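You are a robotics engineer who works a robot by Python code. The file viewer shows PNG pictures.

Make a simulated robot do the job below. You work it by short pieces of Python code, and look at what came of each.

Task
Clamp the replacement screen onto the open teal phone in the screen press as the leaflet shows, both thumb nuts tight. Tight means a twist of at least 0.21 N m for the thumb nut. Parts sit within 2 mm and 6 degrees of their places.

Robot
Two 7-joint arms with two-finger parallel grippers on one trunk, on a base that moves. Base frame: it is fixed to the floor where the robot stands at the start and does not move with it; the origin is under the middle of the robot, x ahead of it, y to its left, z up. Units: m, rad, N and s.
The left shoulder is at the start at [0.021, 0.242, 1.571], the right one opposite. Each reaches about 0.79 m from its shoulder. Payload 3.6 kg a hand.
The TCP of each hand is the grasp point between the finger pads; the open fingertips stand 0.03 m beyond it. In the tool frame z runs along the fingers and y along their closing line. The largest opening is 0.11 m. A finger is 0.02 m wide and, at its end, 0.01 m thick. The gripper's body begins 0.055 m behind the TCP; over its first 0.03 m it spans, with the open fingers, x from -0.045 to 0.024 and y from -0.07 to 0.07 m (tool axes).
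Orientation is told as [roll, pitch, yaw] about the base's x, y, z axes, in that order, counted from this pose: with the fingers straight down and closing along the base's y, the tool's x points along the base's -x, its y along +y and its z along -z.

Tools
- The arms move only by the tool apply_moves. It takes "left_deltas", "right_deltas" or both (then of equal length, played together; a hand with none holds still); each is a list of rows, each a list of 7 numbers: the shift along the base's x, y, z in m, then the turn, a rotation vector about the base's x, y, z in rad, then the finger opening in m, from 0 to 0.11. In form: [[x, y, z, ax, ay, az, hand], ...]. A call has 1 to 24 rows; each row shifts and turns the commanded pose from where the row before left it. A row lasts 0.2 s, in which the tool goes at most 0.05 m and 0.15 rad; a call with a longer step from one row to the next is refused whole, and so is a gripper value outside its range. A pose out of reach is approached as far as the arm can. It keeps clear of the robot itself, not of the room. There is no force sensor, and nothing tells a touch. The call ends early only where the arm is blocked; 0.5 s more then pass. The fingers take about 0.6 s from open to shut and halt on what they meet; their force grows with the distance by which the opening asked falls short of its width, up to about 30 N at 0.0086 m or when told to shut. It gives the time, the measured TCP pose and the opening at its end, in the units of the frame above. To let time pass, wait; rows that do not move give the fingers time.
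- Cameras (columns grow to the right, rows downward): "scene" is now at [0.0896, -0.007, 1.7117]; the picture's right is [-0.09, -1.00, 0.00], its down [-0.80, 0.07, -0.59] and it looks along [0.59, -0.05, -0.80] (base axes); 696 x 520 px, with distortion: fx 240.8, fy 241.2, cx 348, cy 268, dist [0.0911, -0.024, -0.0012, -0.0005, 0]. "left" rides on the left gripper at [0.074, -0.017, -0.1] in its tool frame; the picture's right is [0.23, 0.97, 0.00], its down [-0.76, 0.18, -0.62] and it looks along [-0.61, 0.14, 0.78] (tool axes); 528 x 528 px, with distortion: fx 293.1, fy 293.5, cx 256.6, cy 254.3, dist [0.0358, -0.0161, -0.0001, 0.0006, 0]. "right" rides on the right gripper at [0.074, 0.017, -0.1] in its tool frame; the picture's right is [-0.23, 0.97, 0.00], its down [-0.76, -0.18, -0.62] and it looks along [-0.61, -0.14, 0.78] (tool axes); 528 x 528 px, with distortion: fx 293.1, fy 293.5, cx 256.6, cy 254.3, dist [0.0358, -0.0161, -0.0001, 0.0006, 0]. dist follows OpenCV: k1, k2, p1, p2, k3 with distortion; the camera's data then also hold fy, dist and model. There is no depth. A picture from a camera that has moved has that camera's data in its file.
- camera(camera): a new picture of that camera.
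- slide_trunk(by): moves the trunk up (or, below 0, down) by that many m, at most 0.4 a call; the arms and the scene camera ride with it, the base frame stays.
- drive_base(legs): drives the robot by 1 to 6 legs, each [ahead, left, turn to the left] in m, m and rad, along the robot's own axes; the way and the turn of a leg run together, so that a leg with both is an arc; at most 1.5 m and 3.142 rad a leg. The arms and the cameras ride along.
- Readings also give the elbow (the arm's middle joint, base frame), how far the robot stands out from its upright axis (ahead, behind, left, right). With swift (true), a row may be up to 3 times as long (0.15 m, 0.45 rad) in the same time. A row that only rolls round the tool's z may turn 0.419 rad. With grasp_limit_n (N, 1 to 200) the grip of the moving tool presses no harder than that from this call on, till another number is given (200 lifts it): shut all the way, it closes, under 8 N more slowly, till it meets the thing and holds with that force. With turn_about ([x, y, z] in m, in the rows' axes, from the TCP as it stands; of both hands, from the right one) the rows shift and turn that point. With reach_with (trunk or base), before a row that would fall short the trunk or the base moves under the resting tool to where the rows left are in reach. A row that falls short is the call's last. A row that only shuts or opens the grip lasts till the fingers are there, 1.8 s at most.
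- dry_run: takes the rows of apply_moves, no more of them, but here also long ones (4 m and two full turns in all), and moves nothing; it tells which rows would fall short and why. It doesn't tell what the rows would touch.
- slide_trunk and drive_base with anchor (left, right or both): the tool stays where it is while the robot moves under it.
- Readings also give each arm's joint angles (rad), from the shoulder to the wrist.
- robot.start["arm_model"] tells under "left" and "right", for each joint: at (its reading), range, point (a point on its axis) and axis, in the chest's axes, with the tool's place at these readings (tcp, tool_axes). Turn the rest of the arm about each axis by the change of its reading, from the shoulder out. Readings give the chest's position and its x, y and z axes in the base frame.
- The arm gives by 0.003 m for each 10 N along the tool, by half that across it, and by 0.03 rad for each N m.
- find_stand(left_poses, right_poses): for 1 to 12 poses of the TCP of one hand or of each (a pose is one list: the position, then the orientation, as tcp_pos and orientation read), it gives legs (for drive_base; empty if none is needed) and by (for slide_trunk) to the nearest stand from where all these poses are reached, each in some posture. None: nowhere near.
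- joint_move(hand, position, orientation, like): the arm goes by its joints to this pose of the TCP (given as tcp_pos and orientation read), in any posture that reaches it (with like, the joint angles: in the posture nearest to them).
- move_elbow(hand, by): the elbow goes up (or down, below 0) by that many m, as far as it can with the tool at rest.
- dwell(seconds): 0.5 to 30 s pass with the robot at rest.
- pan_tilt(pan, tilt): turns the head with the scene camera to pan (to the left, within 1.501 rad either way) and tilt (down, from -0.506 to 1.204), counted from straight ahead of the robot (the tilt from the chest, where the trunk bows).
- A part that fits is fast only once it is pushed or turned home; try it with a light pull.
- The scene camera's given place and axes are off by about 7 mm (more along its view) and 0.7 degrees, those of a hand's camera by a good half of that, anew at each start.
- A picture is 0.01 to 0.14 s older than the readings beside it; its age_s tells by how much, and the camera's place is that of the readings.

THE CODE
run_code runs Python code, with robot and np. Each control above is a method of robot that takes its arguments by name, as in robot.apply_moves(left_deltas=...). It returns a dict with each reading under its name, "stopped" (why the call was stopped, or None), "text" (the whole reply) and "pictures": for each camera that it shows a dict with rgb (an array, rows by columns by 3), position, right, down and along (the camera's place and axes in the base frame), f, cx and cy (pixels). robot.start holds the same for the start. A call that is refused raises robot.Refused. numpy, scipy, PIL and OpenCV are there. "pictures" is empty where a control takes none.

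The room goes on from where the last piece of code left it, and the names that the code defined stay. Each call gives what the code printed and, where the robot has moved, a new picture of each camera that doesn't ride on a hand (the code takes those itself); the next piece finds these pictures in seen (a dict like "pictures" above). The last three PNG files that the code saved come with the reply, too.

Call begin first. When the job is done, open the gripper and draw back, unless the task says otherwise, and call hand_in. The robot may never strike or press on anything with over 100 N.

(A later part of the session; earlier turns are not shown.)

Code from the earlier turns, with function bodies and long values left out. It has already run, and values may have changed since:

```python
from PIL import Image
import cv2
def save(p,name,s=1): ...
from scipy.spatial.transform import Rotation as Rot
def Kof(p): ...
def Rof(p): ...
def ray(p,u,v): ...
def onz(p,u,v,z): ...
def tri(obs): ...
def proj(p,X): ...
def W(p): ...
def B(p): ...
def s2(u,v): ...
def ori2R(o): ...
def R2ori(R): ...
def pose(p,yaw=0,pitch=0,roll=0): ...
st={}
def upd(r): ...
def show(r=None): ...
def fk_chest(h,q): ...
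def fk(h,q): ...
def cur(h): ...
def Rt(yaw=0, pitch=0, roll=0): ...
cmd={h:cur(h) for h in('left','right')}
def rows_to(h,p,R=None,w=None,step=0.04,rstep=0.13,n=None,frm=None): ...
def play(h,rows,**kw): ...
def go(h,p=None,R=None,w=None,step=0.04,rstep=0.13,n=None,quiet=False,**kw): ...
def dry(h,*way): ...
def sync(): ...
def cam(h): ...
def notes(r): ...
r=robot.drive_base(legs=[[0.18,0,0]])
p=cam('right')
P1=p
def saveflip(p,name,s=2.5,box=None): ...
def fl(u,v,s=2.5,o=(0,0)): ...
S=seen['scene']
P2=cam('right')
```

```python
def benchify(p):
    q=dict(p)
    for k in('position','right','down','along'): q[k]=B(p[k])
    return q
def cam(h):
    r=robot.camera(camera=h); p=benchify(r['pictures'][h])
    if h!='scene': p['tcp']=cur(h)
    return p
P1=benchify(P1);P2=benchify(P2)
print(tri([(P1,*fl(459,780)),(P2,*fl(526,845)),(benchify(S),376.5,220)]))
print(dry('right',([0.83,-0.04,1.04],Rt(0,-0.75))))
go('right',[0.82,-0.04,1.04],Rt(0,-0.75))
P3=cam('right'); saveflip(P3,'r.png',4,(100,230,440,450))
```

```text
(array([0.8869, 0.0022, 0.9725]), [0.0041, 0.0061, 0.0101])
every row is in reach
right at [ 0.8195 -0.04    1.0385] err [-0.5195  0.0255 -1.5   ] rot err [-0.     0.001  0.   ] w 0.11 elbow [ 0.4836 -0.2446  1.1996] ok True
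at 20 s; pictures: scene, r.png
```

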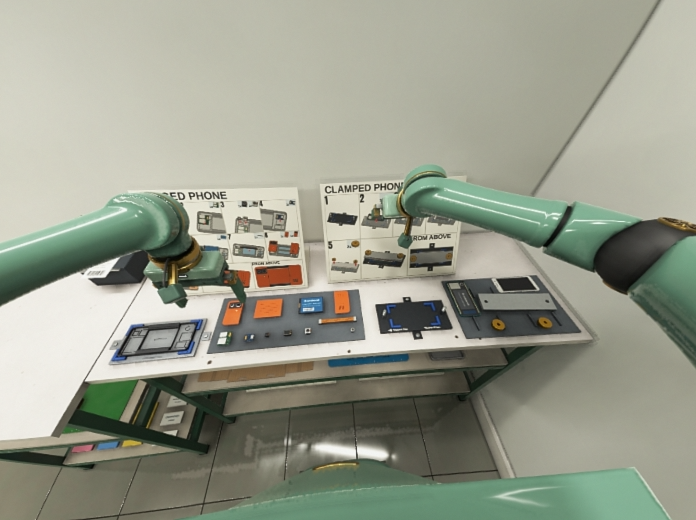

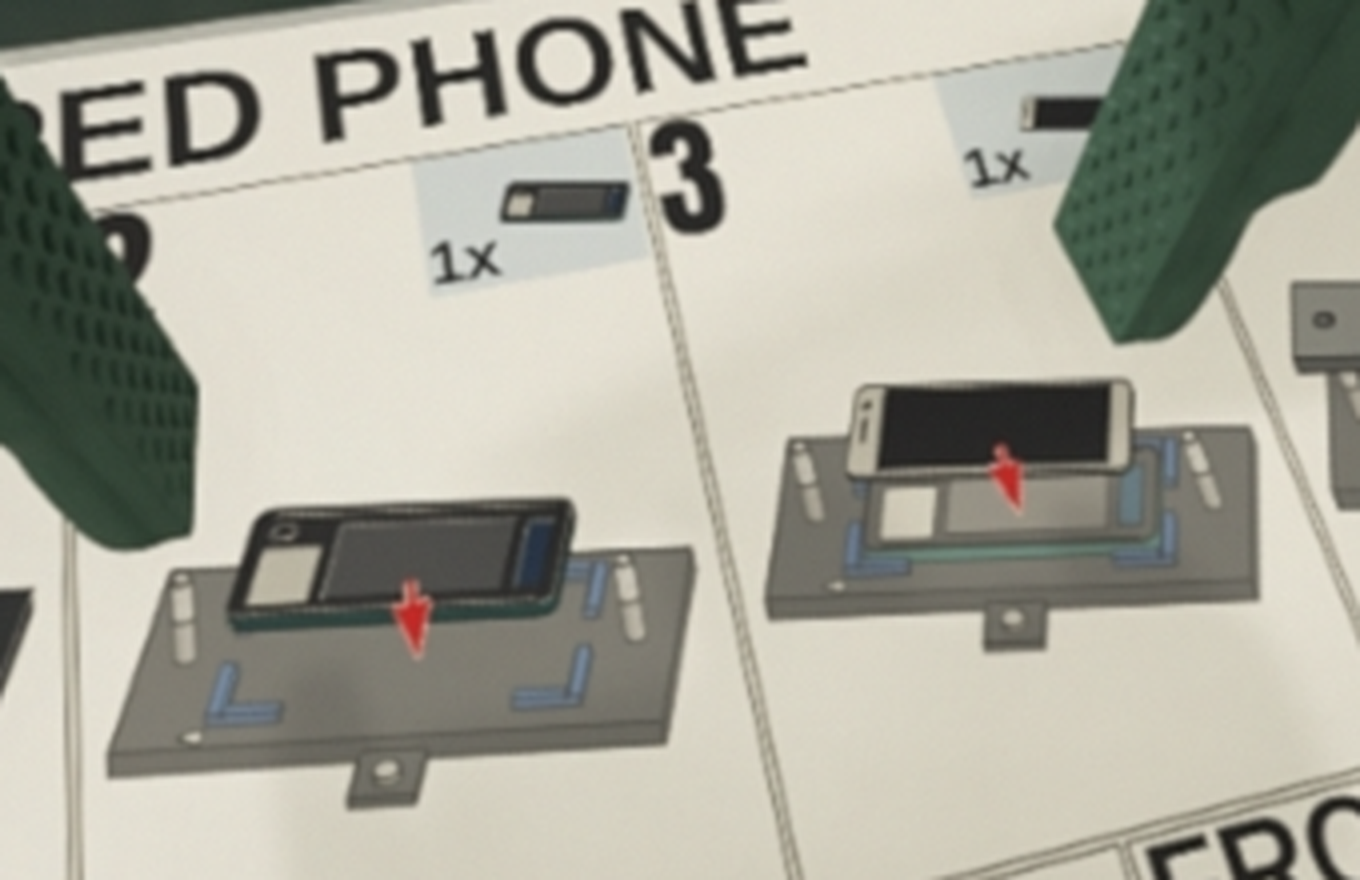

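```python
go('right',[0.70,-0.06,1.02],Rt(0,-0.3))
go('right',[0.64,-0.08,0.94],Rt(0,0))
A1=cam('right'); saveflip(A1,'r.png',3,(0,200,528,528))
print(dry('right',([0.66,-0.30,0.97],Rt(0,0))))
go('right',[0.66,-0.25,0.97],Rt(0,0)); show()
A2=cam('right'); saveflip(A2,'r2.png',3,(0,200,528,528))
```

```text
right at [ 0.7002 -0.0595  1.0185] err [ 0.2338  0.4735 -1.5   ] rot err [ 0.0019 -0.007  -0.0014] w 0.11 elbow [ 0.4591 -0.285   1.2166] ok True
right at [ 0.6395 -0.0799  0.9387] err [-0.5481  0.0757 -1.3   ] rot err [-0.003 -0.001 -0.001] w 0.11 elbow [ 0.4476 -0.2877  1.1888] ok True
every row is in reach
right at [ 0.6598 -0.2506  0.969 ] err [-0.1948 -0.5811 -1.    ] rot err [0.001 0.    0.001] w 0.11 elbow [ 0.393  -0.3471  1.2178] ok True
t 23.4 stopped None
left [0.6302 0.4014 0.9998] ori [0.    0.001 0.001] w 0.1097 elbow [0.4288 0.6107 1.2014] q [1.197, 0.869, -1.304, 1.819, 1.89, -1.901, 1.522]
right [ 0.6598 -0.2506  0.969 ] ori [0.001 0.    0.001] w 0.11 elbow [ 0.393  -0.3471  1.2178] q [1.203, 1.042, -1.358, 1.491, 1.866, -1.658, 0.944]
out [0.539, 0.316, 0.534, 0.563] chest [0.2063 0.1509 1.2901] [-0.405, 0.358] base [0.1203, 0.198, 0.341]
at 23 s; pictures: scene, r.png, r2.png
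```

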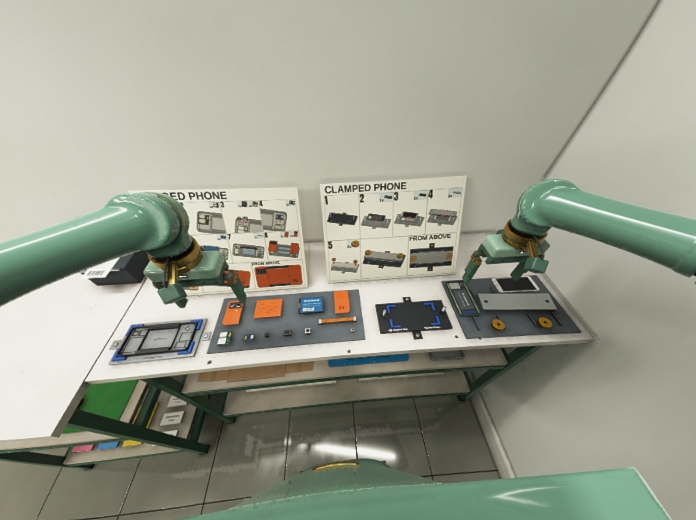

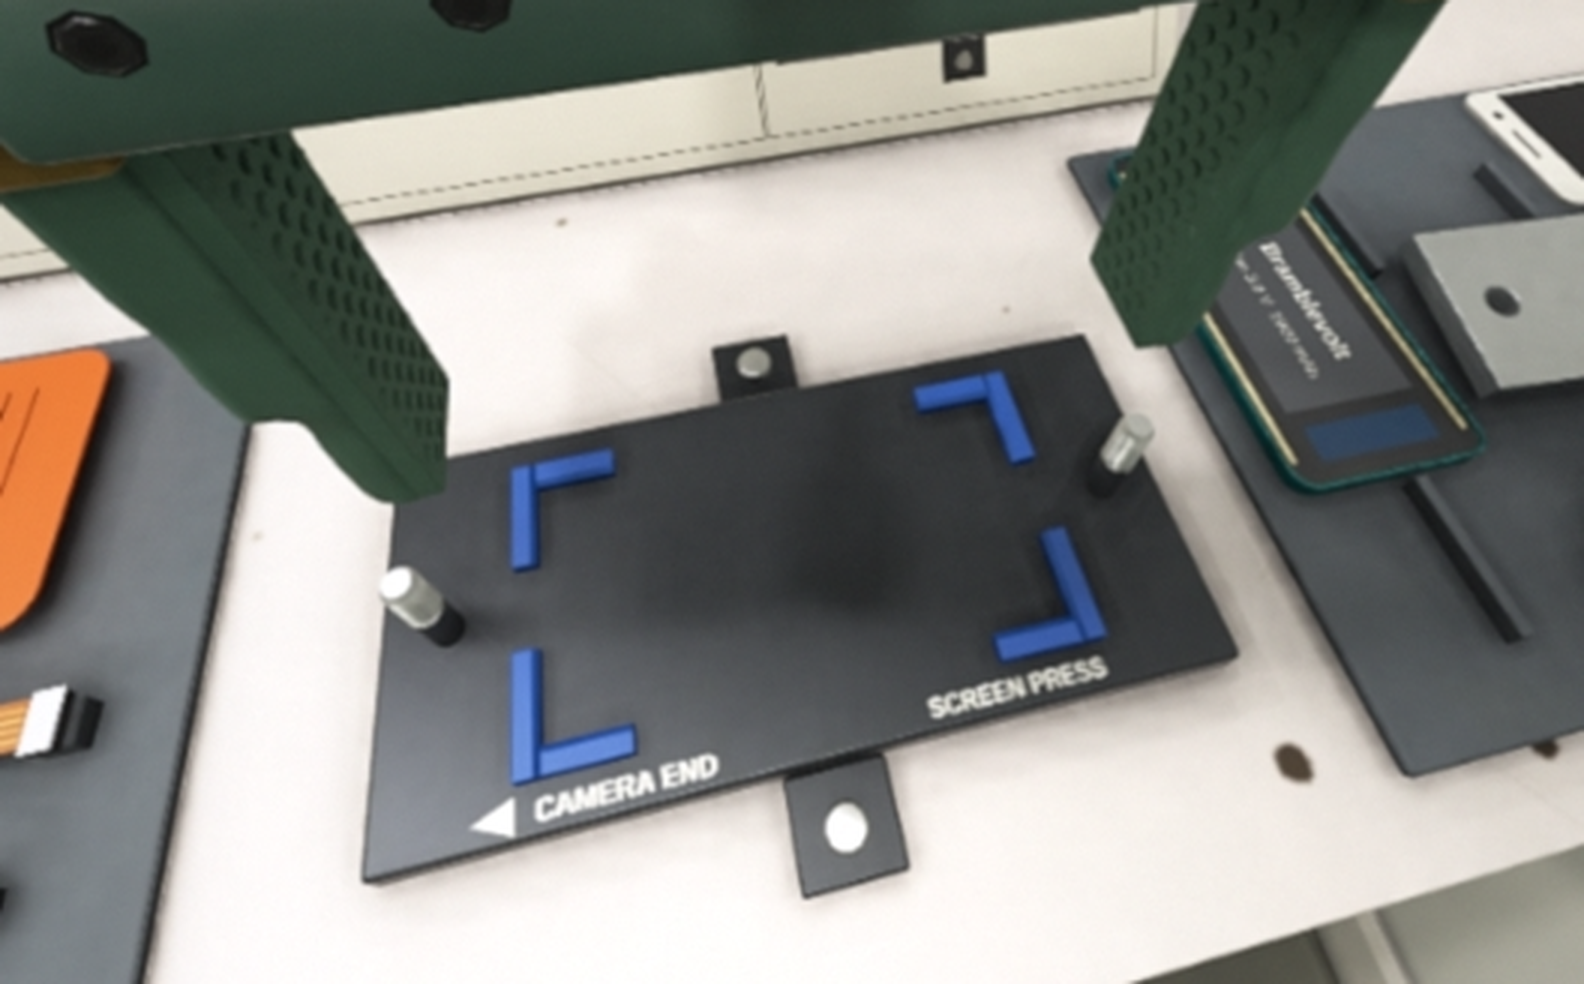

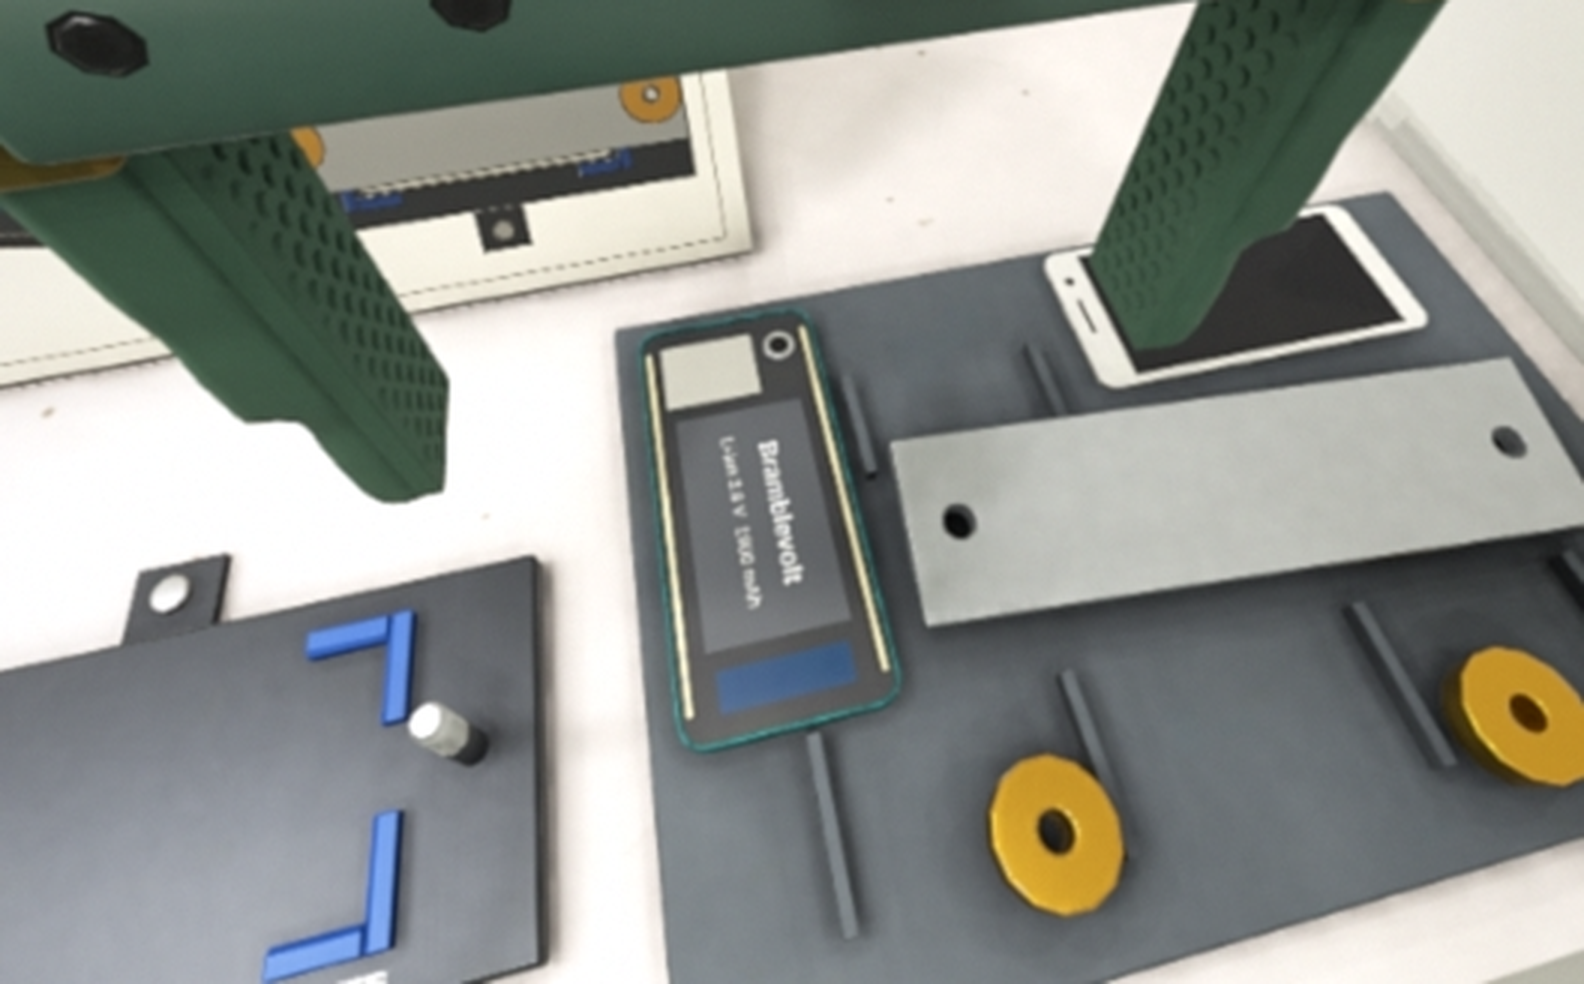

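```python
def rel(p):
    t,R=p['tcp']; return R.T@(p['position']-t), R.T@Rof(p)
for p in (P1,P2,P3,A1,A2): print(rel(p)[0]*1000, Rot.from_matrix(rel(p)[1]).as_rotvec())
views=[]
def snap(h='right'):
    p=cam(h); p['cmd']=cmd[h]; p['w']=st[h+'_gripper_width']; p['q']=st[h+'_joint angles']; return p
views.append(snap())
plan=[([0.66,-0.16,0.95],0,0),([0.62,-0.10,0.96],0.6,0),([0.64,-0.08,0.94],1.2,0),([0.64,-0.08,0.96],1.9,0),([0.65,-0.02,0.94],0.5,0),([0.66,-0.08,0.92],0,0.25),([0.64,-0.08,0.95],-0.6,0),([0.64,-0.10,0.95],-1.2,0),([0.63,-0.05,0.93],0,-0.2),([0.65,-0.08,1.0],0,0)]
print(dry('right',*[(p,Rt(y,pt)) for p,y,pt in plan]))
```

```text
[  73.2533   17.5035 -101.3887] [-0.4771 -0.602   1.7244]
[  74.3921   16.7729 -101.9071] [-0.4799 -0.6016  1.7238]
[  74.1999   17.0165 -100.9369] [-0.4741 -0.6038  1.7255]
[  73.9569   17.0106 -100.7255] [-0.4771 -0.6023  1.7242]
[ 76.3819  16.5936 -99.4835] [-0.4773 -0.603   1.7265]
every row is in reach
at 23 s; pictures: scene
```

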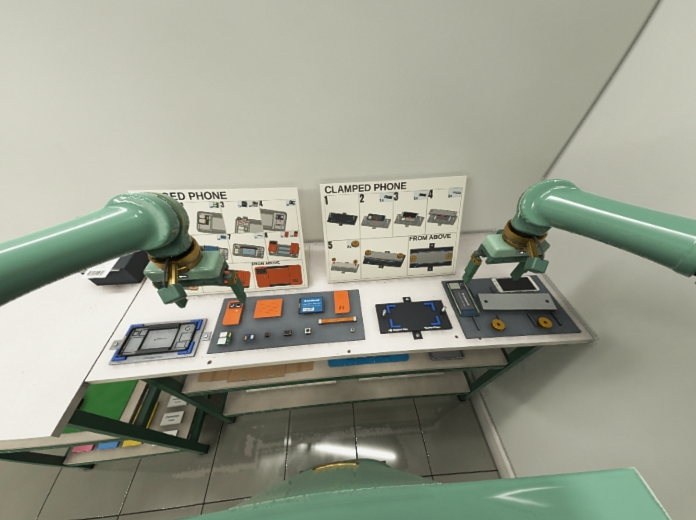

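```python
def settle(t=0.5): return upd(robot.dwell(seconds=t))
for p,y,pt in plan:
    ok=go('right',p,Rt(y,pt),quiet=True)
    if not ok: break
    settle(); v=snap(); views.append(v)
    t,R=v['cmd']
    print((v['tcp'][0]-t)*1000, R.T@(v['position']-t)*1000, Rot.from_matrix(R.T@Rof(v)).as_rotvec(), st['stands out'][3])
def sheet(ps,name,cols=4,s=1.0,box=(0,200,528,528)):
    ims=[Image.fromarray(p['rgb'][::-1,::-1].copy()).crop(box) for p in ps]
    w,h=[int(x*s) for x in ims[0].size]; out=Image.new('RGB',(w*cols,h*((len(ims)+cols-1)//cols)))
    for i,im in enumerate(ims): out.paste(im.resize((w,h),Image.LANCZOS),((i%cols)*w,(i//cols)*h))
    out.save(name)
sheet(views,'r.png',3)
```

```text
[ 0.468  -0.5482 -1.4   ] [ 76.2626  16.7295 -98.9   ] [-0.4804 -0.6036  1.7243] 0.536
[ 0.9215 -0.5238 -0.8   ] [  74.2851   17.6385 -100.3   ] [-0.4748 -0.6011  1.7261] 0.53
[ 0.489  -0.2911 -0.9   ] [ 74.3089  18.2625 -98.4   ] [-0.4768 -0.5996  1.7286] 0.506
[ 1.1707 -1.0626 -0.5   ] [ 73.7533  18.4819 -99.6   ] [-0.4786 -0.6     1.7254] 0.51
[ 0.083  -0.7841 -1.4   ] [ 73.8389  16.888  -98.3   ] [-0.4802 -0.598   1.7251] 0.462
[ 0.1034 -0.0165 -1.4   ] [ 75.2342  17.7904 -98.8601] [-0.4711 -0.6028  1.7268] 0.457
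[-0.9803  0.6529 -0.8   ] [ 75.3174  15.3416 -99.1   ] [-0.4812 -0.6008  1.7248] 0.506
[-0.9668  0.6005 -0.7   ] [ 74.1333  15.1161 -98.2   ] [-0.4768 -0.6034  1.7265] 0.517
[ 1.314   0.7453 -1.5   ] [  75.2714   18.5463 -100.2525] [-0.473  -0.6011  1.723 ] 0.503
[ 0.4514 -0.3148 -1.4   ] [ 75.1755  16.7847 -99.    ] [-0.4753 -0.602   1.7241] 0.508
at 44 s; pictures: scene, r.png
```

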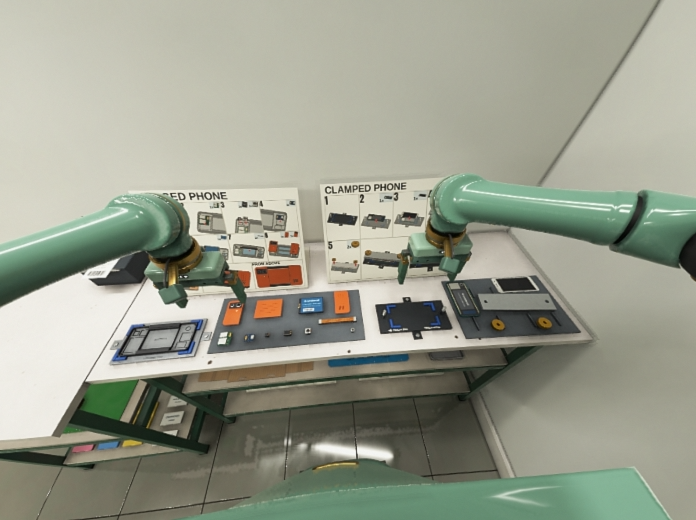

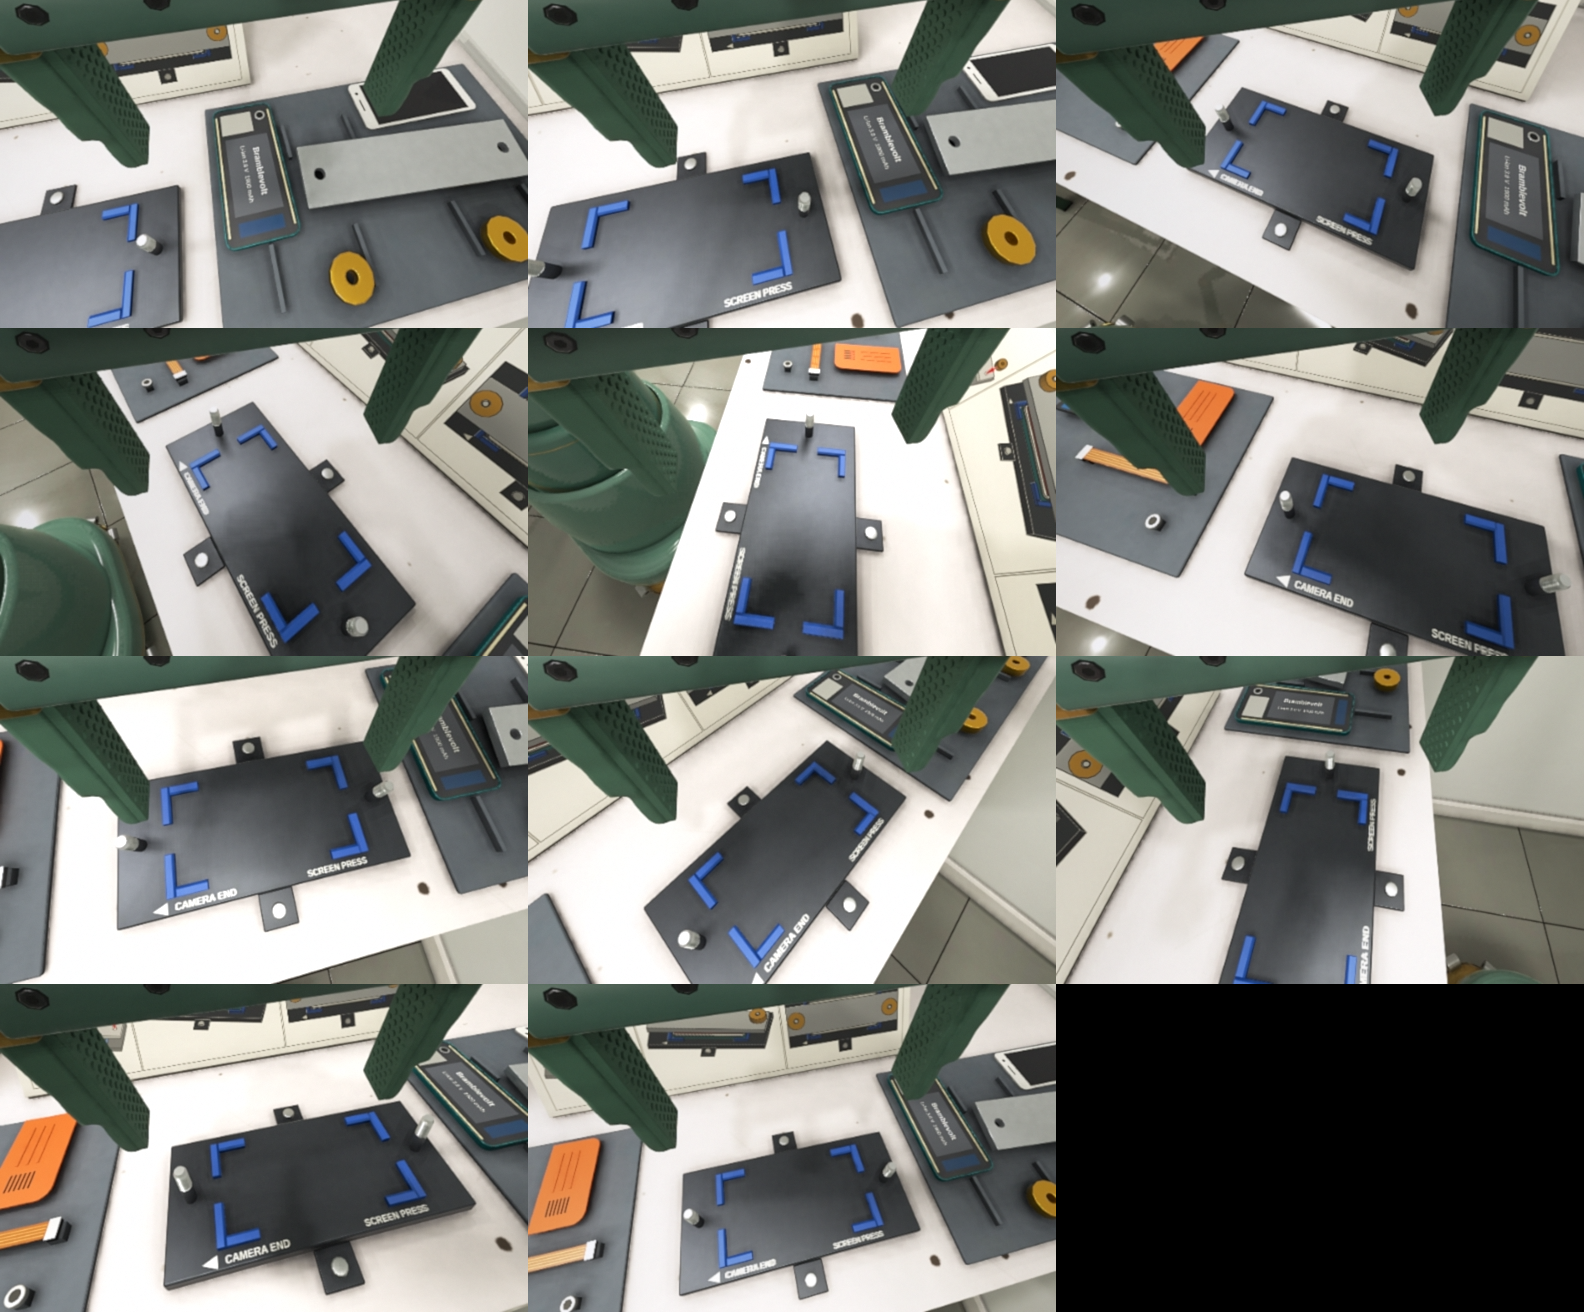

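```python
def ortho(p,c,z,size=(0.2,0.3),res=0.0003,yaw=0,mask=False):
    # top view: up = +u, left = +v ; c=(u,v) centre
    nh,nw=int(round(size[0]/res)),int(round(size[1]/res))
    a=-(np.arange(nh)-(nh-1)/2)*res; b=-(np.arange(nw)-(nw-1)/2)*res
    A,Bb=np.meshgrid(a,b,indexing='ij')
    cs,sn=np.cos(yaw),np.sin(yaw)
    X=np.stack([c[0]+cs*A-sn*Bb,c[1]+sn*A+cs*Bb,np.full_like(A,z)],-1).reshape(-1,3)
    uv=fproj(p,X).reshape(nh,nw,2).astype(np.float32)
    im=cv2.remap(p['rgb'],uv[...,0],uv[...,1],cv2.INTER_CUBIC)
    if mask:
        m=cv2.remap(gmask(p),uv[...,0],uv[...,1],cv2.INTER_NEAREST); return im,m>0
    return im
def fproj(p,X):
    c=(np.atleast_2d(X)-p['position'])@Rof(p); zc=np.maximum(c[:,2],1e-4)
    x=c[:,0]/zc;y=c[:,1]/zc;r2=x*x+y*y;k1,k2,p1,p2,k3=p['dist']
    bad=r2>2.5; r2=np.minimum(r2,2.5)
    f=1+k1*r2+k2*r2*r2
    xd=x*f+2*p1*x*y+p2*(r2+2*x*x); yd=y*f+p1*(r2+2*y*y)+2*p2*x*y
    o=np.stack([p['f']*xd+p['cx'],p['fy']*yd+p['cy']],-1); o[bad]=-1000; return o
GM=np.full((528,528),255,np.uint8)
def poly(pts): return np.array([fl(u,v) for u,v in pts]).round().astype(np.int32)
cv2.fillPoly(GM,[poly([(-5,-5),(1325,-5),(1325,400),(1290,460),(1215,510),(1090,700),(1050,715),(1000,795),(945,800),(900,720),(985,512),(255,618),(383,810),(380,920),(320,930),(240,865),(190,860),(-5,675)])],0)
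def gmask(p): return GM
def gray(im): return cv2.cvtColor(im,cv2.COLOR_RGB2GRAY).astype(np.float32)
for z in np.arange(0.815,0.845,0.003):
    ims=[gray(ortho(v,(0.602,-0.03),z,(0.02,0.07),0.0005)) for v in views[5:]]
    ims=[(i-i.mean())/(i.std()+1e-6) for i in ims]
    print(round(z,3),np.mean(ims,0).std())
out=np.vstack([np.hstack([ortho(views[i+j],(0.645,-0.08),0.83,(0.18,0.26),0.0005) for j in range(3)]) for i in (2,5,8)])
Image.fromarray(out).save('r.png')
```

```text
0.815 0.6184925
0.818 0.5988869
0.821 0.5732037
0.824 0.55566335
0.827 0.5450732
0.83 0.5427546
0.833 0.5368753
0.836 0.5304977
0.839 0.5239802
0.842 0.52874905
0.845 0.5418555
at 44 s; pictures: r.png
```

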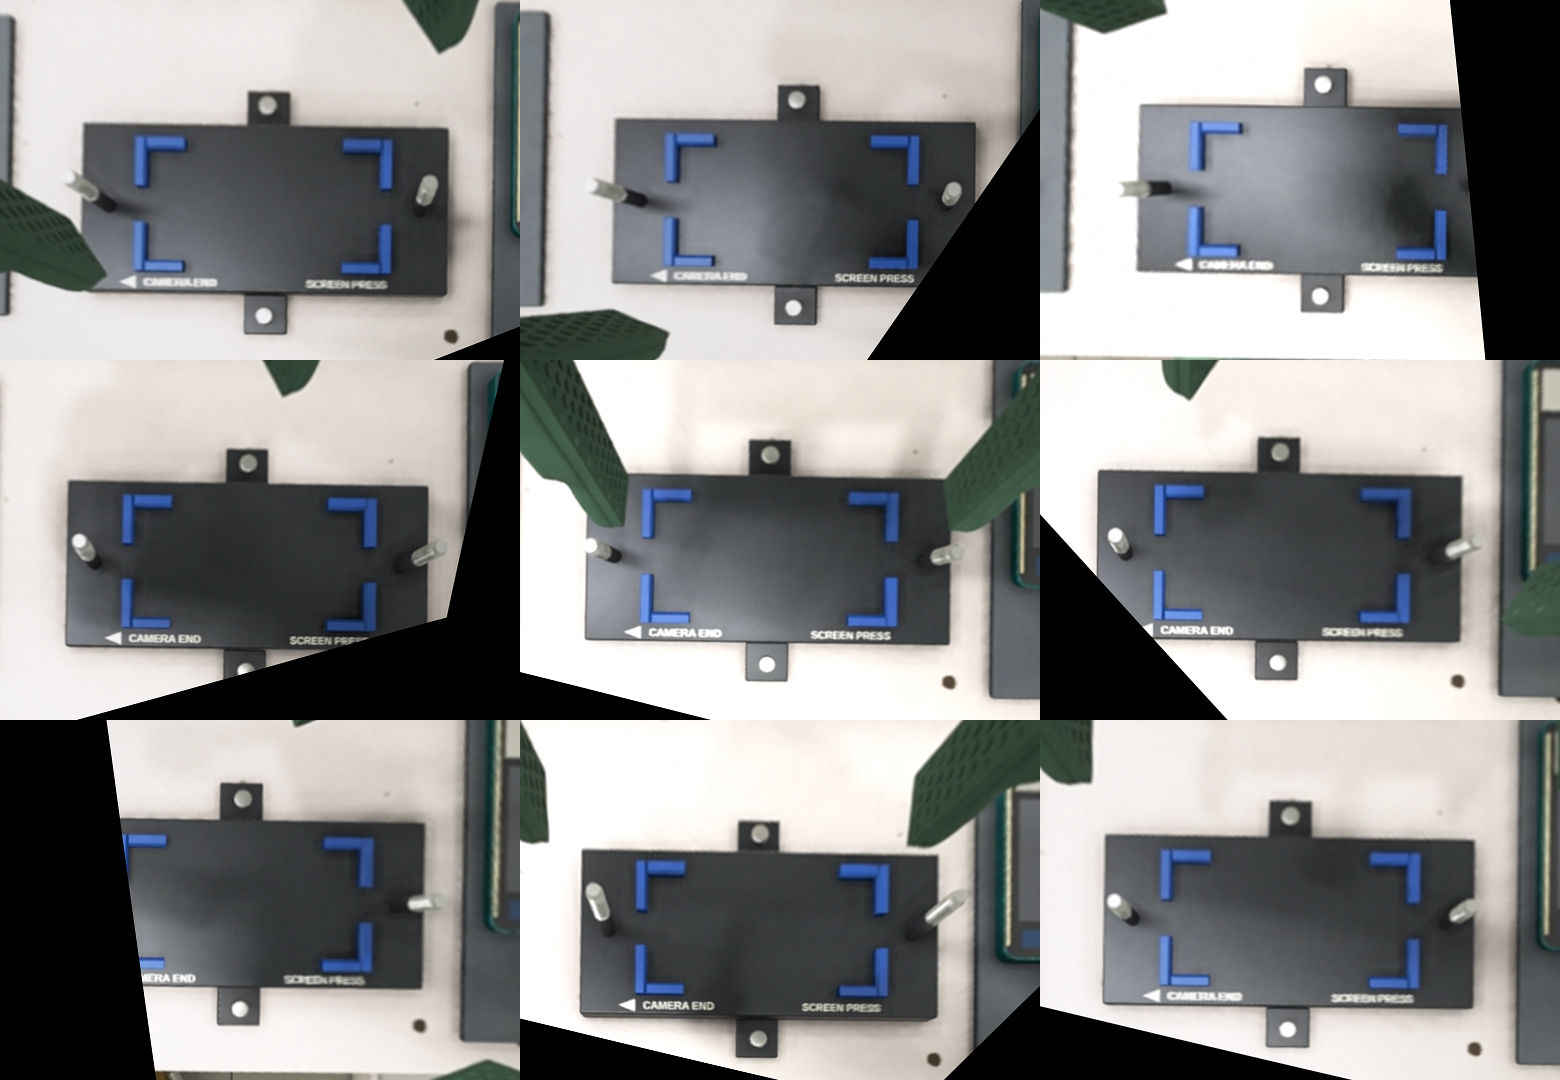

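```python
def o2w(px,py,c,z,size,res,yaw=0):
    nh,nw=int(round(size[0]/res)),int(round(size[1]/res))
    a=-(py-(nh-1)/2)*res;b=-(px-(nw-1)/2)*res;cs,sn=np.cos(yaw),np.sin(yaw)
    return np.array([c[0]+cs*a-sn*b,c[1]+sn*a+cs*b,z])
man={'far':{2:(267,105),3:(276,99),4:(283,85),5:(248,103),6:(250,95),7:(240,92),8:(242,79),9:(240,113),10:(250,96)},
'near':{2:(264,316),3:(273,308),4:(280,296),6:(247,304),7:(238,302),8:(240,289),9:(238,319),10:(247,309)},
'tri':{2:(129,282),3:(139,275),4:(144,264),5:(113,278),6:(113,272),9:(107,284),10:(112,276)},
'stain':{2:(451,337),6:(429,322),7:(418,321),8:(420,306),9:(414,340),10:(435,329)}}
obs=[];X0={}
for k,d in man.items():
    oo=[]
    for i,(a,b) in d.items():
        uv=fproj(views[i],o2w(a,b,(0.645,-0.08),0.83,(0.18,0.26),0.0005))[0]; oo.append((views[i],*uv)); obs.append((k,i,uv))
    X0[k],res=tri(oo); print(k,X0[k],res)
from scipy.optimize import least_squares
CT=np.array([0.074,0.017,-0.1])
CR=Rot.from_matrix([rel(v)[1] for v in views]).mean().as_matrix()
print(np.mean([rel(v)[0] for v in views],0),CR.T)
CT=np.mean([rel(v)[0] for v in views],0)
def tcp_est(v):
    t1,R1=v['tcp']; R2=Rof(v)@CR.T; R=Rot.from_matrix([R1,R2]).mean().as_matrix()
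    t2=v['position']-R@CT
    return (t1+t2)/2,R
for v in views: v['raw']={k:v[k] for k in('position','right','down','along')}; v['est']=tcp_est(v)
def withpose(v,t,R,ct,cr):
    q=dict(v); q['position']=t+R@ct; M=R@cr; q['right'],q['down'],q['along']=M.T; return q
def BA(views,obs,X0,sp=0.0005,sr=0.0012,spx=0.4):
    names=list(X0); nv=len(views); ix={k:i for i,k in enumerate(names)}
    by=[[(ix[k],uv) for k,j,uv in obs if j==i] for i in range(nv)]
    def unpack(x):
        ct=CT+x[:3]; cr=Rot.from_rotvec(x[3:6]).as_matrix()@CR
        d=x[6:6+6*nv].reshape(nv,6); X=x[6+6*nv:].reshape(-1,3)
        vs=[withpose(v,v['est'][0]+d[i,:3],Rot.from_rotvec(d[i,3:]).as_matrix()@v['est'][1],ct,cr) for i,v in enumerate(views)]
        return ct,cr,d,X,vs
    def f(x):
        ct,cr,d,X,vs=unpack(x); r=[]
        for i in range(nv):
            if by[i]: r.append(((fproj(vs[i],X[[a for a,_ in by[i]]])-np.array([b for _,b in by[i]]))/spx).ravel())
        return np.concatenate(r+[x[:3]/0.004,x[3:6]/0.007,(d/[sp,sp,sp,sr,sr,sr]).ravel()])
    x0=np.concatenate([np.zeros(6+6*nv),np.array([X0[k] for k in names]).ravel()])
    s=least_squares(f,x0,loss='soft_l1',f_scale=1.5,x_scale=0.001)
    ct,cr,d,X,vs=unpack(s.x); cov=np.linalg.inv(s.jac.T@s.jac)
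    print('mount',s.x[:3]*1000,s.x[3:6],'sd',np.sqrt(np.diag(cov))[:6]*1000,'px rms',np.sqrt(np.mean(s.fun[:2*len(obs)]**2))*spx,'pose rms',d.std(0)*1000)
    return ct,cr,{k:X[ix[k]] for k in names},vs
ct,cr,X1,vs=BA(views,obs,X0); print(X1)
Image.fromarray(ortho(vs[10],(0.66,-0.13),X1['tri'][2],(0.26,0.42),0.0003)).save('r.png')
```

```text
far [ 0.7023 -0.0783  0.7949] [0.0012, 0.002, 0.0045, 0.002, 0.0021, 0.0027, 0.0037, 0.0026, 0.0017]
near [ 0.5807 -0.0768  0.7954] [0.0013, 0.0026, 0.0046, 0.003, 0.0026, 0.0037, 0.0019, 0.0017]
tri [ 0.5985 -0.0012  0.801 ] [0.001, 0.0017, 0.004, 0.0009, 0.0027, 0.0034, 0.0012]
stain [ 0.5703 -0.1838  0.7909] [0.0011, 0.0037, 0.0018, 0.0033, 0.0005, 0.0011]
[ 0.0751  0.0174 -0.0999] [[-0.2276  0.9738 -0.0004]
 [-0.7612 -0.1782 -0.6236]
 [-0.6073 -0.1416  0.7817]]
mount [-3.1447 -4.0802 -2.2691] [ 0.0006 -0.0034 -0.003 ] sd [1.0485 1.0505 1.9386 3.7317 3.6659 5.3378] px rms 0.18097841053079566 pose rms [0.2174 0.2581 0.0923 0.2631 0.2127 0.1662]
{'far': array([ 0.7012, -0.0801,  0.8085]), 'near': array([ 0.5847, -0.079 ,  0.8091]), 'tri': array([ 0.6027, -0.0058,  0.8124]), 'stain': array([ 0.5741, -0.1831,  0.8023])}
at 44 s; pictures: r.png
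```

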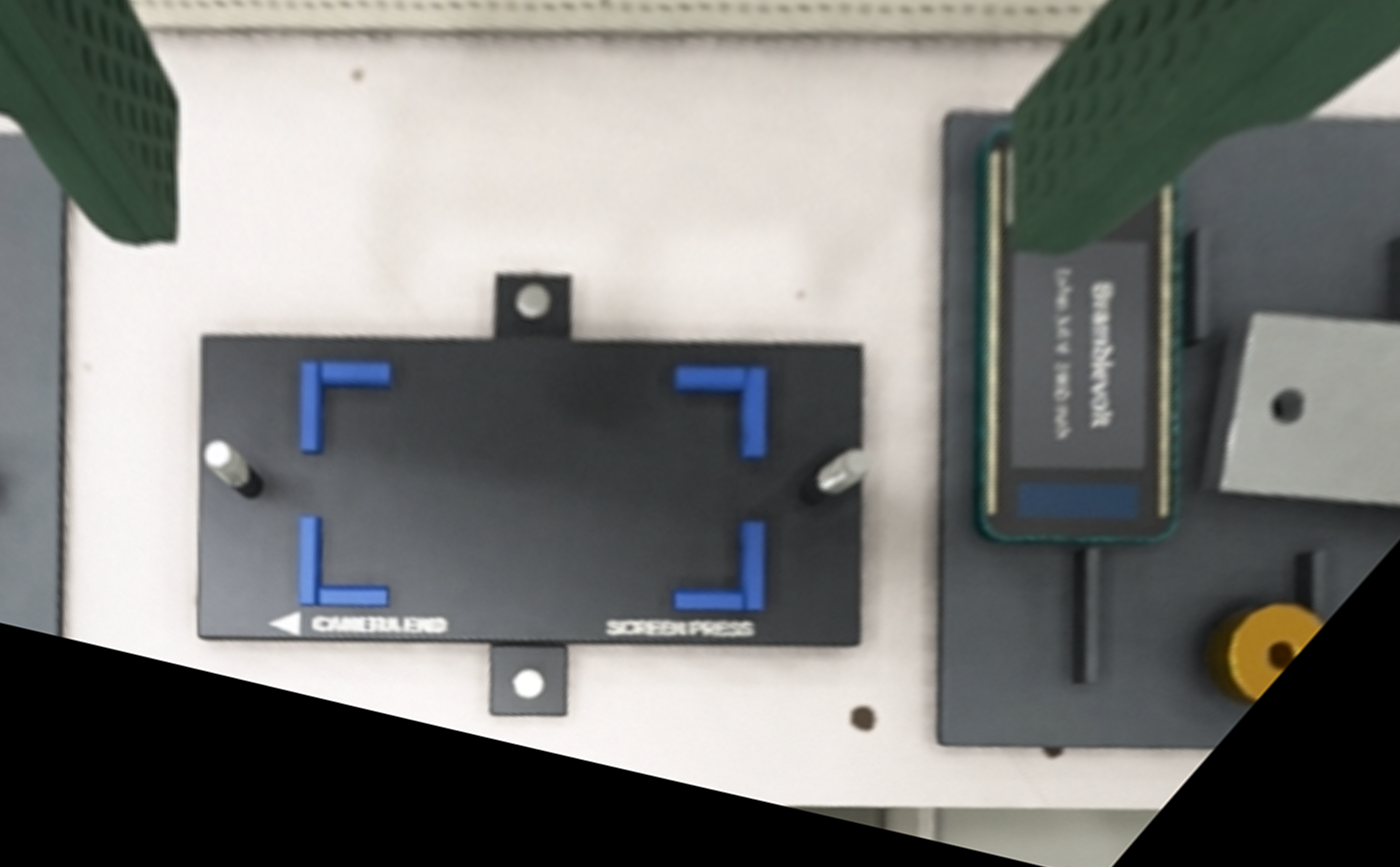

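```python
print(onz(vs[0],*fl(1240,300,3,(0,200)),0.81), onz(vs[0],*fl(1230,485,3,(0,200)),0.815), onz(vs[0],*fl(1525,712,3,(0,200)),0.815), onz(vs[0],*fl(1450,135,3,(0,200)),0.802))
ps=[pose([0.645,-0.08,0.845],1.57),pose([0.70,-0.245,0.835]),pose([0.60,-0.43,0.835]),pose([0.75,-0.40,0.835],1.57),pose([0.75,-0.40,0.90],1.57),pose([0.68,-0.38,0.835],1.57),pose([0.645,0.0,0.86])]
print(robot.find_stand(right_poses=ps)['text'])
print(dry('right',([0.75,-0.40,0.835],Rt(1.57))))
print(dry('right',([0.68,-0.38,0.835],Rt(1.57))))
print(dry('right',([0.60,-0.43,0.835],Rt(0))))
```

```text
[ 0.7218 -0.4229  0.81  ] [ 0.6604 -0.3821  0.815 ] [ 0.5902 -0.4241  0.815 ] [ 0.7811 -0.5559  0.802 ]
legs: [[0.075, -0.075, 0.0]]
by: -0.2
right hand would fall short: row 2 (row 2: the arm is stretched; short by 0.081 m and 0.332 rad; the last pose is in reach with the trunk moved by -0.2 m; with reach_with the robot looks for a place from which the rows are in reach)
every row is in reach
every row is in reach
at 44 s; pictures: scene
```

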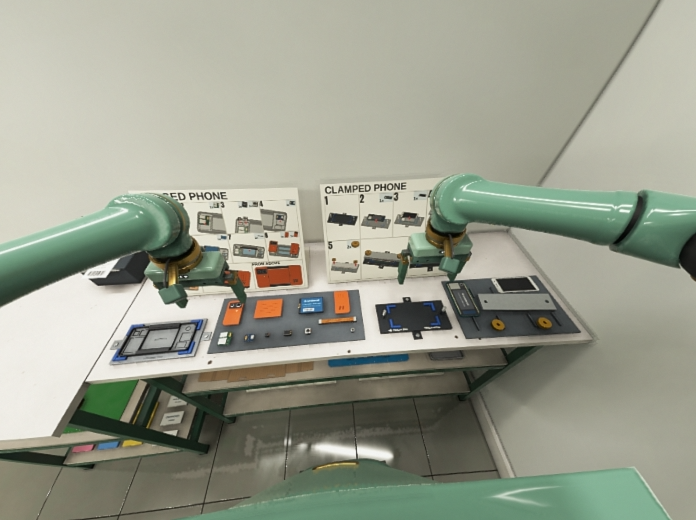

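```python
go('left',[0.60,0.40,1.05],Rt(0)); go('right',[0.62,-0.06,1.03],Rt(1.9))
b0=snap()
r=robot.drive_base(legs=[[0,-0.07,0]]); show(r); print(notes(r)); sync()
r=robot.slide_trunk(by=-0.07); show(r); print(notes(r)); sync()
b1=snap(); sheet([b0,b1],'r.png',2,1.5)
print(dry('right',([0.722,-0.42,0.90],Rt(1.57)),([0.722,-0.42,0.835],Rt(1.57))))
```

```text
left at [0.6014 0.4008 1.0502] err [1.3845 0.7893 0.2   ] rot err [-0.002 -0.005 -0.   ] w 0.1097 elbow [0.4197 0.6296 1.23  ] ok True
right at [ 0.6214 -0.0604  1.0302] err [ 1.4324 -0.3972  0.2   ] rot err [-0.0016  0.0016  0.004 ] w 0.11 elbow [ 0.4499 -0.2946  1.224 ] ok True
t 49.5 stopped None
left [0.6013 0.327  1.0502] ori [-0.001  0.002 -0.001] w 0.1097 elbow [0.4214 0.5555 1.2296] q [1.306, 0.946, -1.321, 1.977, 2.039, -1.986, 1.658]
right [ 0.6221 -0.1347  1.0295] ori [0.003 0.    1.899] w 0.11 elbow [ 0.4517 -0.3707  1.2255] q [1.339, 0.801, -1.412, 1.871, 1.976, -1.92, -0.227]
out [0.511, 0.316, 0.547, 0.514] chest [0.2058 0.078  1.2925] [-0.406, 0.357] base [0.1415, 0.1327, 0.334]
[]
t 50.9 stopped None
left [0.6016 0.3286 0.9807] ori [-0.001  0.    -0.001] w 0.1097 elbow [0.4345 0.5668 1.1788] q [1.494, 0.993, -1.501, 2.051, 2.025, -1.862, 1.649]
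right [ 0.6204 -0.1322  0.9614] ori [0.001 0.    1.899] w 0.11 elbow [ 0.465  -0.3756  1.1661] q [1.443, 0.838, -1.491, 1.946, 1.976, -1.864, -0.202]
out [0.51, 0.316, 0.552, 0.519] chest [0.2225 0.0789 1.2214] [-0.336, 0.427] base [0.1414, 0.133, 0.334]
[]
every row is in reach
at 51 s; pictures: scene, r.png
```

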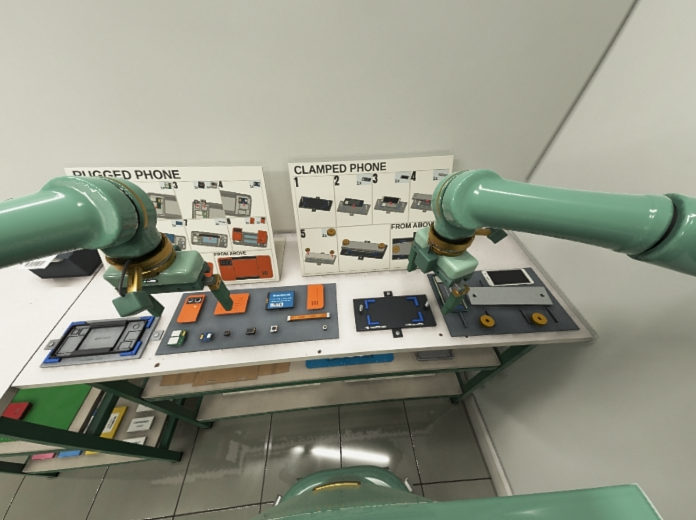

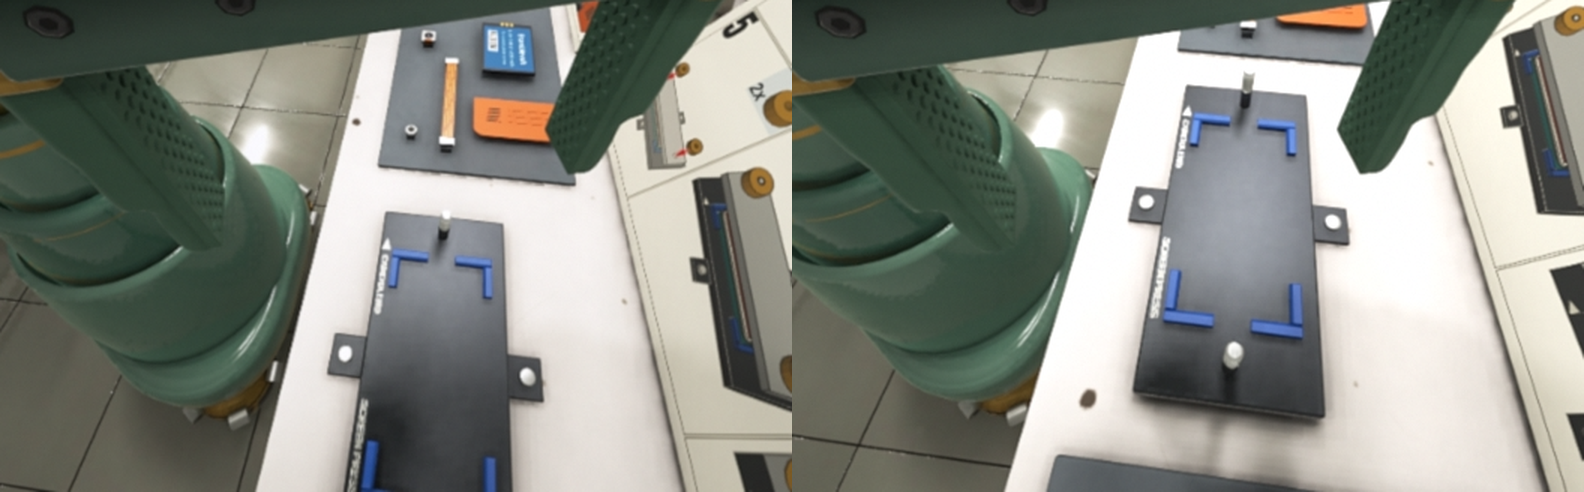

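```python
def vmin(): return B([st['robot x, y, heading'][0],st['robot x, y, heading'][1],0])[1]-st['stands out'][3]
def look(p,y=0,pt=0,ro=0,add=True):
    ok=go('right',p,Rt(y,pt,ro),quiet=True); settle(); v=snap()
    v['raw']={k:v[k] for k in('position','right','down','along')}; v['est']=tcp_est(v)
    if add: views.append(v)
    print(len(views)-1,(v['est'][0]-v['cmd'][0])*1000,'elbow',B(st['right_elbow']),'vmin',round(vmin(),3),'q7',st['right_joint angles'][6])
    assert ok and vmin()>-0.515
    return v
n0=len(views)
look([0.66,-0.22,0.93],1.2)
look([0.69,-0.25,0.92],0)
look([0.62,-0.30,0.92],0.3,-0.5)
look([0.67,-0.33,0.93],0)
look([0.68,-0.38,0.93],-0.3)
look([0.66,-0.36,0.91],-1.2)
look([0.64,-0.36,0.93],0,0.3)
sheet(views[n0:],'r.png',3)
```

```text
11 [-1.7162 -0.0352 -2.9352] elbow [ 0.4384 -0.3996  1.1638] vmin -0.469 q7 0.108
12 [-1.0444 -0.0312 -1.358 ] elbow [ 0.4457 -0.3958  1.1673] vmin -0.461 q7 1.136
13 [-2.903  -0.2509 -0.7309] elbow [ 0.2976 -0.4712  1.1882] vmin -0.536 q7 0.724
Traceback (most recent call last):
  File "code19", line 13, in <module>
    look([0.62,-0.30,0.92],0.3,-0.5)
    ~~~~^^^^^^^^^^^^^^^^^^^^^^^^^^^^
  File "code19", line 8, in look
    assert ok and vmin()>-0.515
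           ^^^^^^^^^^^^^^^^^^^^
AssertionError
at 59 s; pictures: scene
```

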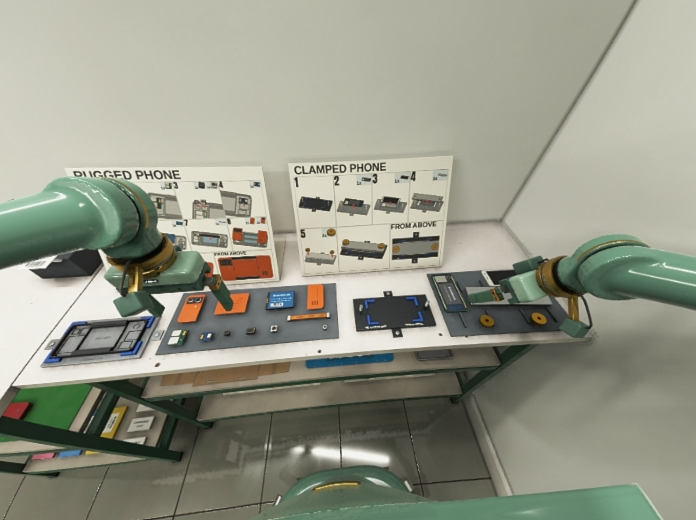

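```python
def worst_elbow(p,R):
    _,_,pts=fk('right',st['right_joint angles']); sh=pts[1]
    wr=np.array(p)-R[:,2]*0.19; d=wr-sh; Ld=np.linalg.norm(d); a,b=0.313,0.289
    x=(a*a-b*b+Ld*Ld)/(2*Ld); rr=np.sqrt(max(a*a-x*x,0)); n=d/Ld
    return sh[1]+n[1]*x-rr*np.sqrt(1-n[1]**2)-0.066, Ld
print(worst_elbow(*cmd['right']))
for a in [([0.67,-0.33,0.93],Rt(0)),([0.68,-0.38,0.93],Rt(-0.3)),([0.66,-0.36,0.91],Rt(-1.2)),([0.59,-0.424,0.835],Rt(0)),([0.59,-0.424,0.9],Rt(0)),([0.722,-0.42,0.835],Rt(1.57)),([0.66,-0.38,0.88],Rt(1.57))]: print(a[0],worst_elbow(*a))
_look=look
def look(p,y=0,pt=0,ro=0,add=True):
    assert worst_elbow(p,Rt(y,pt,ro))[0]>-0.525
    return _look(p,y,pt,ro,add)
look([0.67,-0.33,0.93],0)
look([0.68,-0.38,0.93],-0.3)
look([0.66,-0.36,0.91],-1.2)
look([0.64,-0.33,0.93],0,0.3)
look([0.72,-0.38,0.90],0,-0.3)
sheet(views[n0:],'r.png',3)
```

```text
(np.float64(-0.5342154532846356), np.float64(0.36070106041546707))
[0.67, -0.33, 0.93] (np.float64(-0.4928432552429126), np.float64(0.47121507595233403))
[0.68, -0.38, 0.93] (np.float64(-0.4946382321477028), np.float64(0.49992518872556935))
[0.66, -0.36, 0.91] (np.float64(-0.4999448603637278), np.float64(0.47847002019522217))
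[0.59, -0.424, 0.835] (np.float64(-0.5209020114991628), np.float64(0.4778104567542126))
[0.59, -0.424, 0.9] (np.float64(-0.5297857151796732), np.float64(0.4550095467279185))
[0.722, -0.42, 0.835] (np.float64(-0.43610122078895525), np.float64(0.5794413356881335))
[0.66, -0.38, 0.88] (np.float64(-0.497437013601202), np.float64(0.4953603388780099))
14 [-1.744   0.1277 -1.6873] elbow [ 0.4037 -0.43    1.1784] vmin -0.492 q7 0.948
15 [-1.9673  0.4575 -0.3892] elbow [ 0.4001 -0.4337  1.1814] vmin -0.492 q7 1.068
16 [-1.2583 -1.0158 -1.249 ] elbow [ 0.3906 -0.4367  1.1797] vmin -0.497 q7 2.033
17 [-0.2761  0.1667 -2.3156] elbow [ 0.4211 -0.4111  1.1756] vmin -0.475 q7 1.047
18 [-1.6539  0.0861 -1.041 ] elbow [ 0.3891 -0.4321  1.1557] vmin -0.497 q7 0.668
at 69 s; pictures: scene, r.png
```

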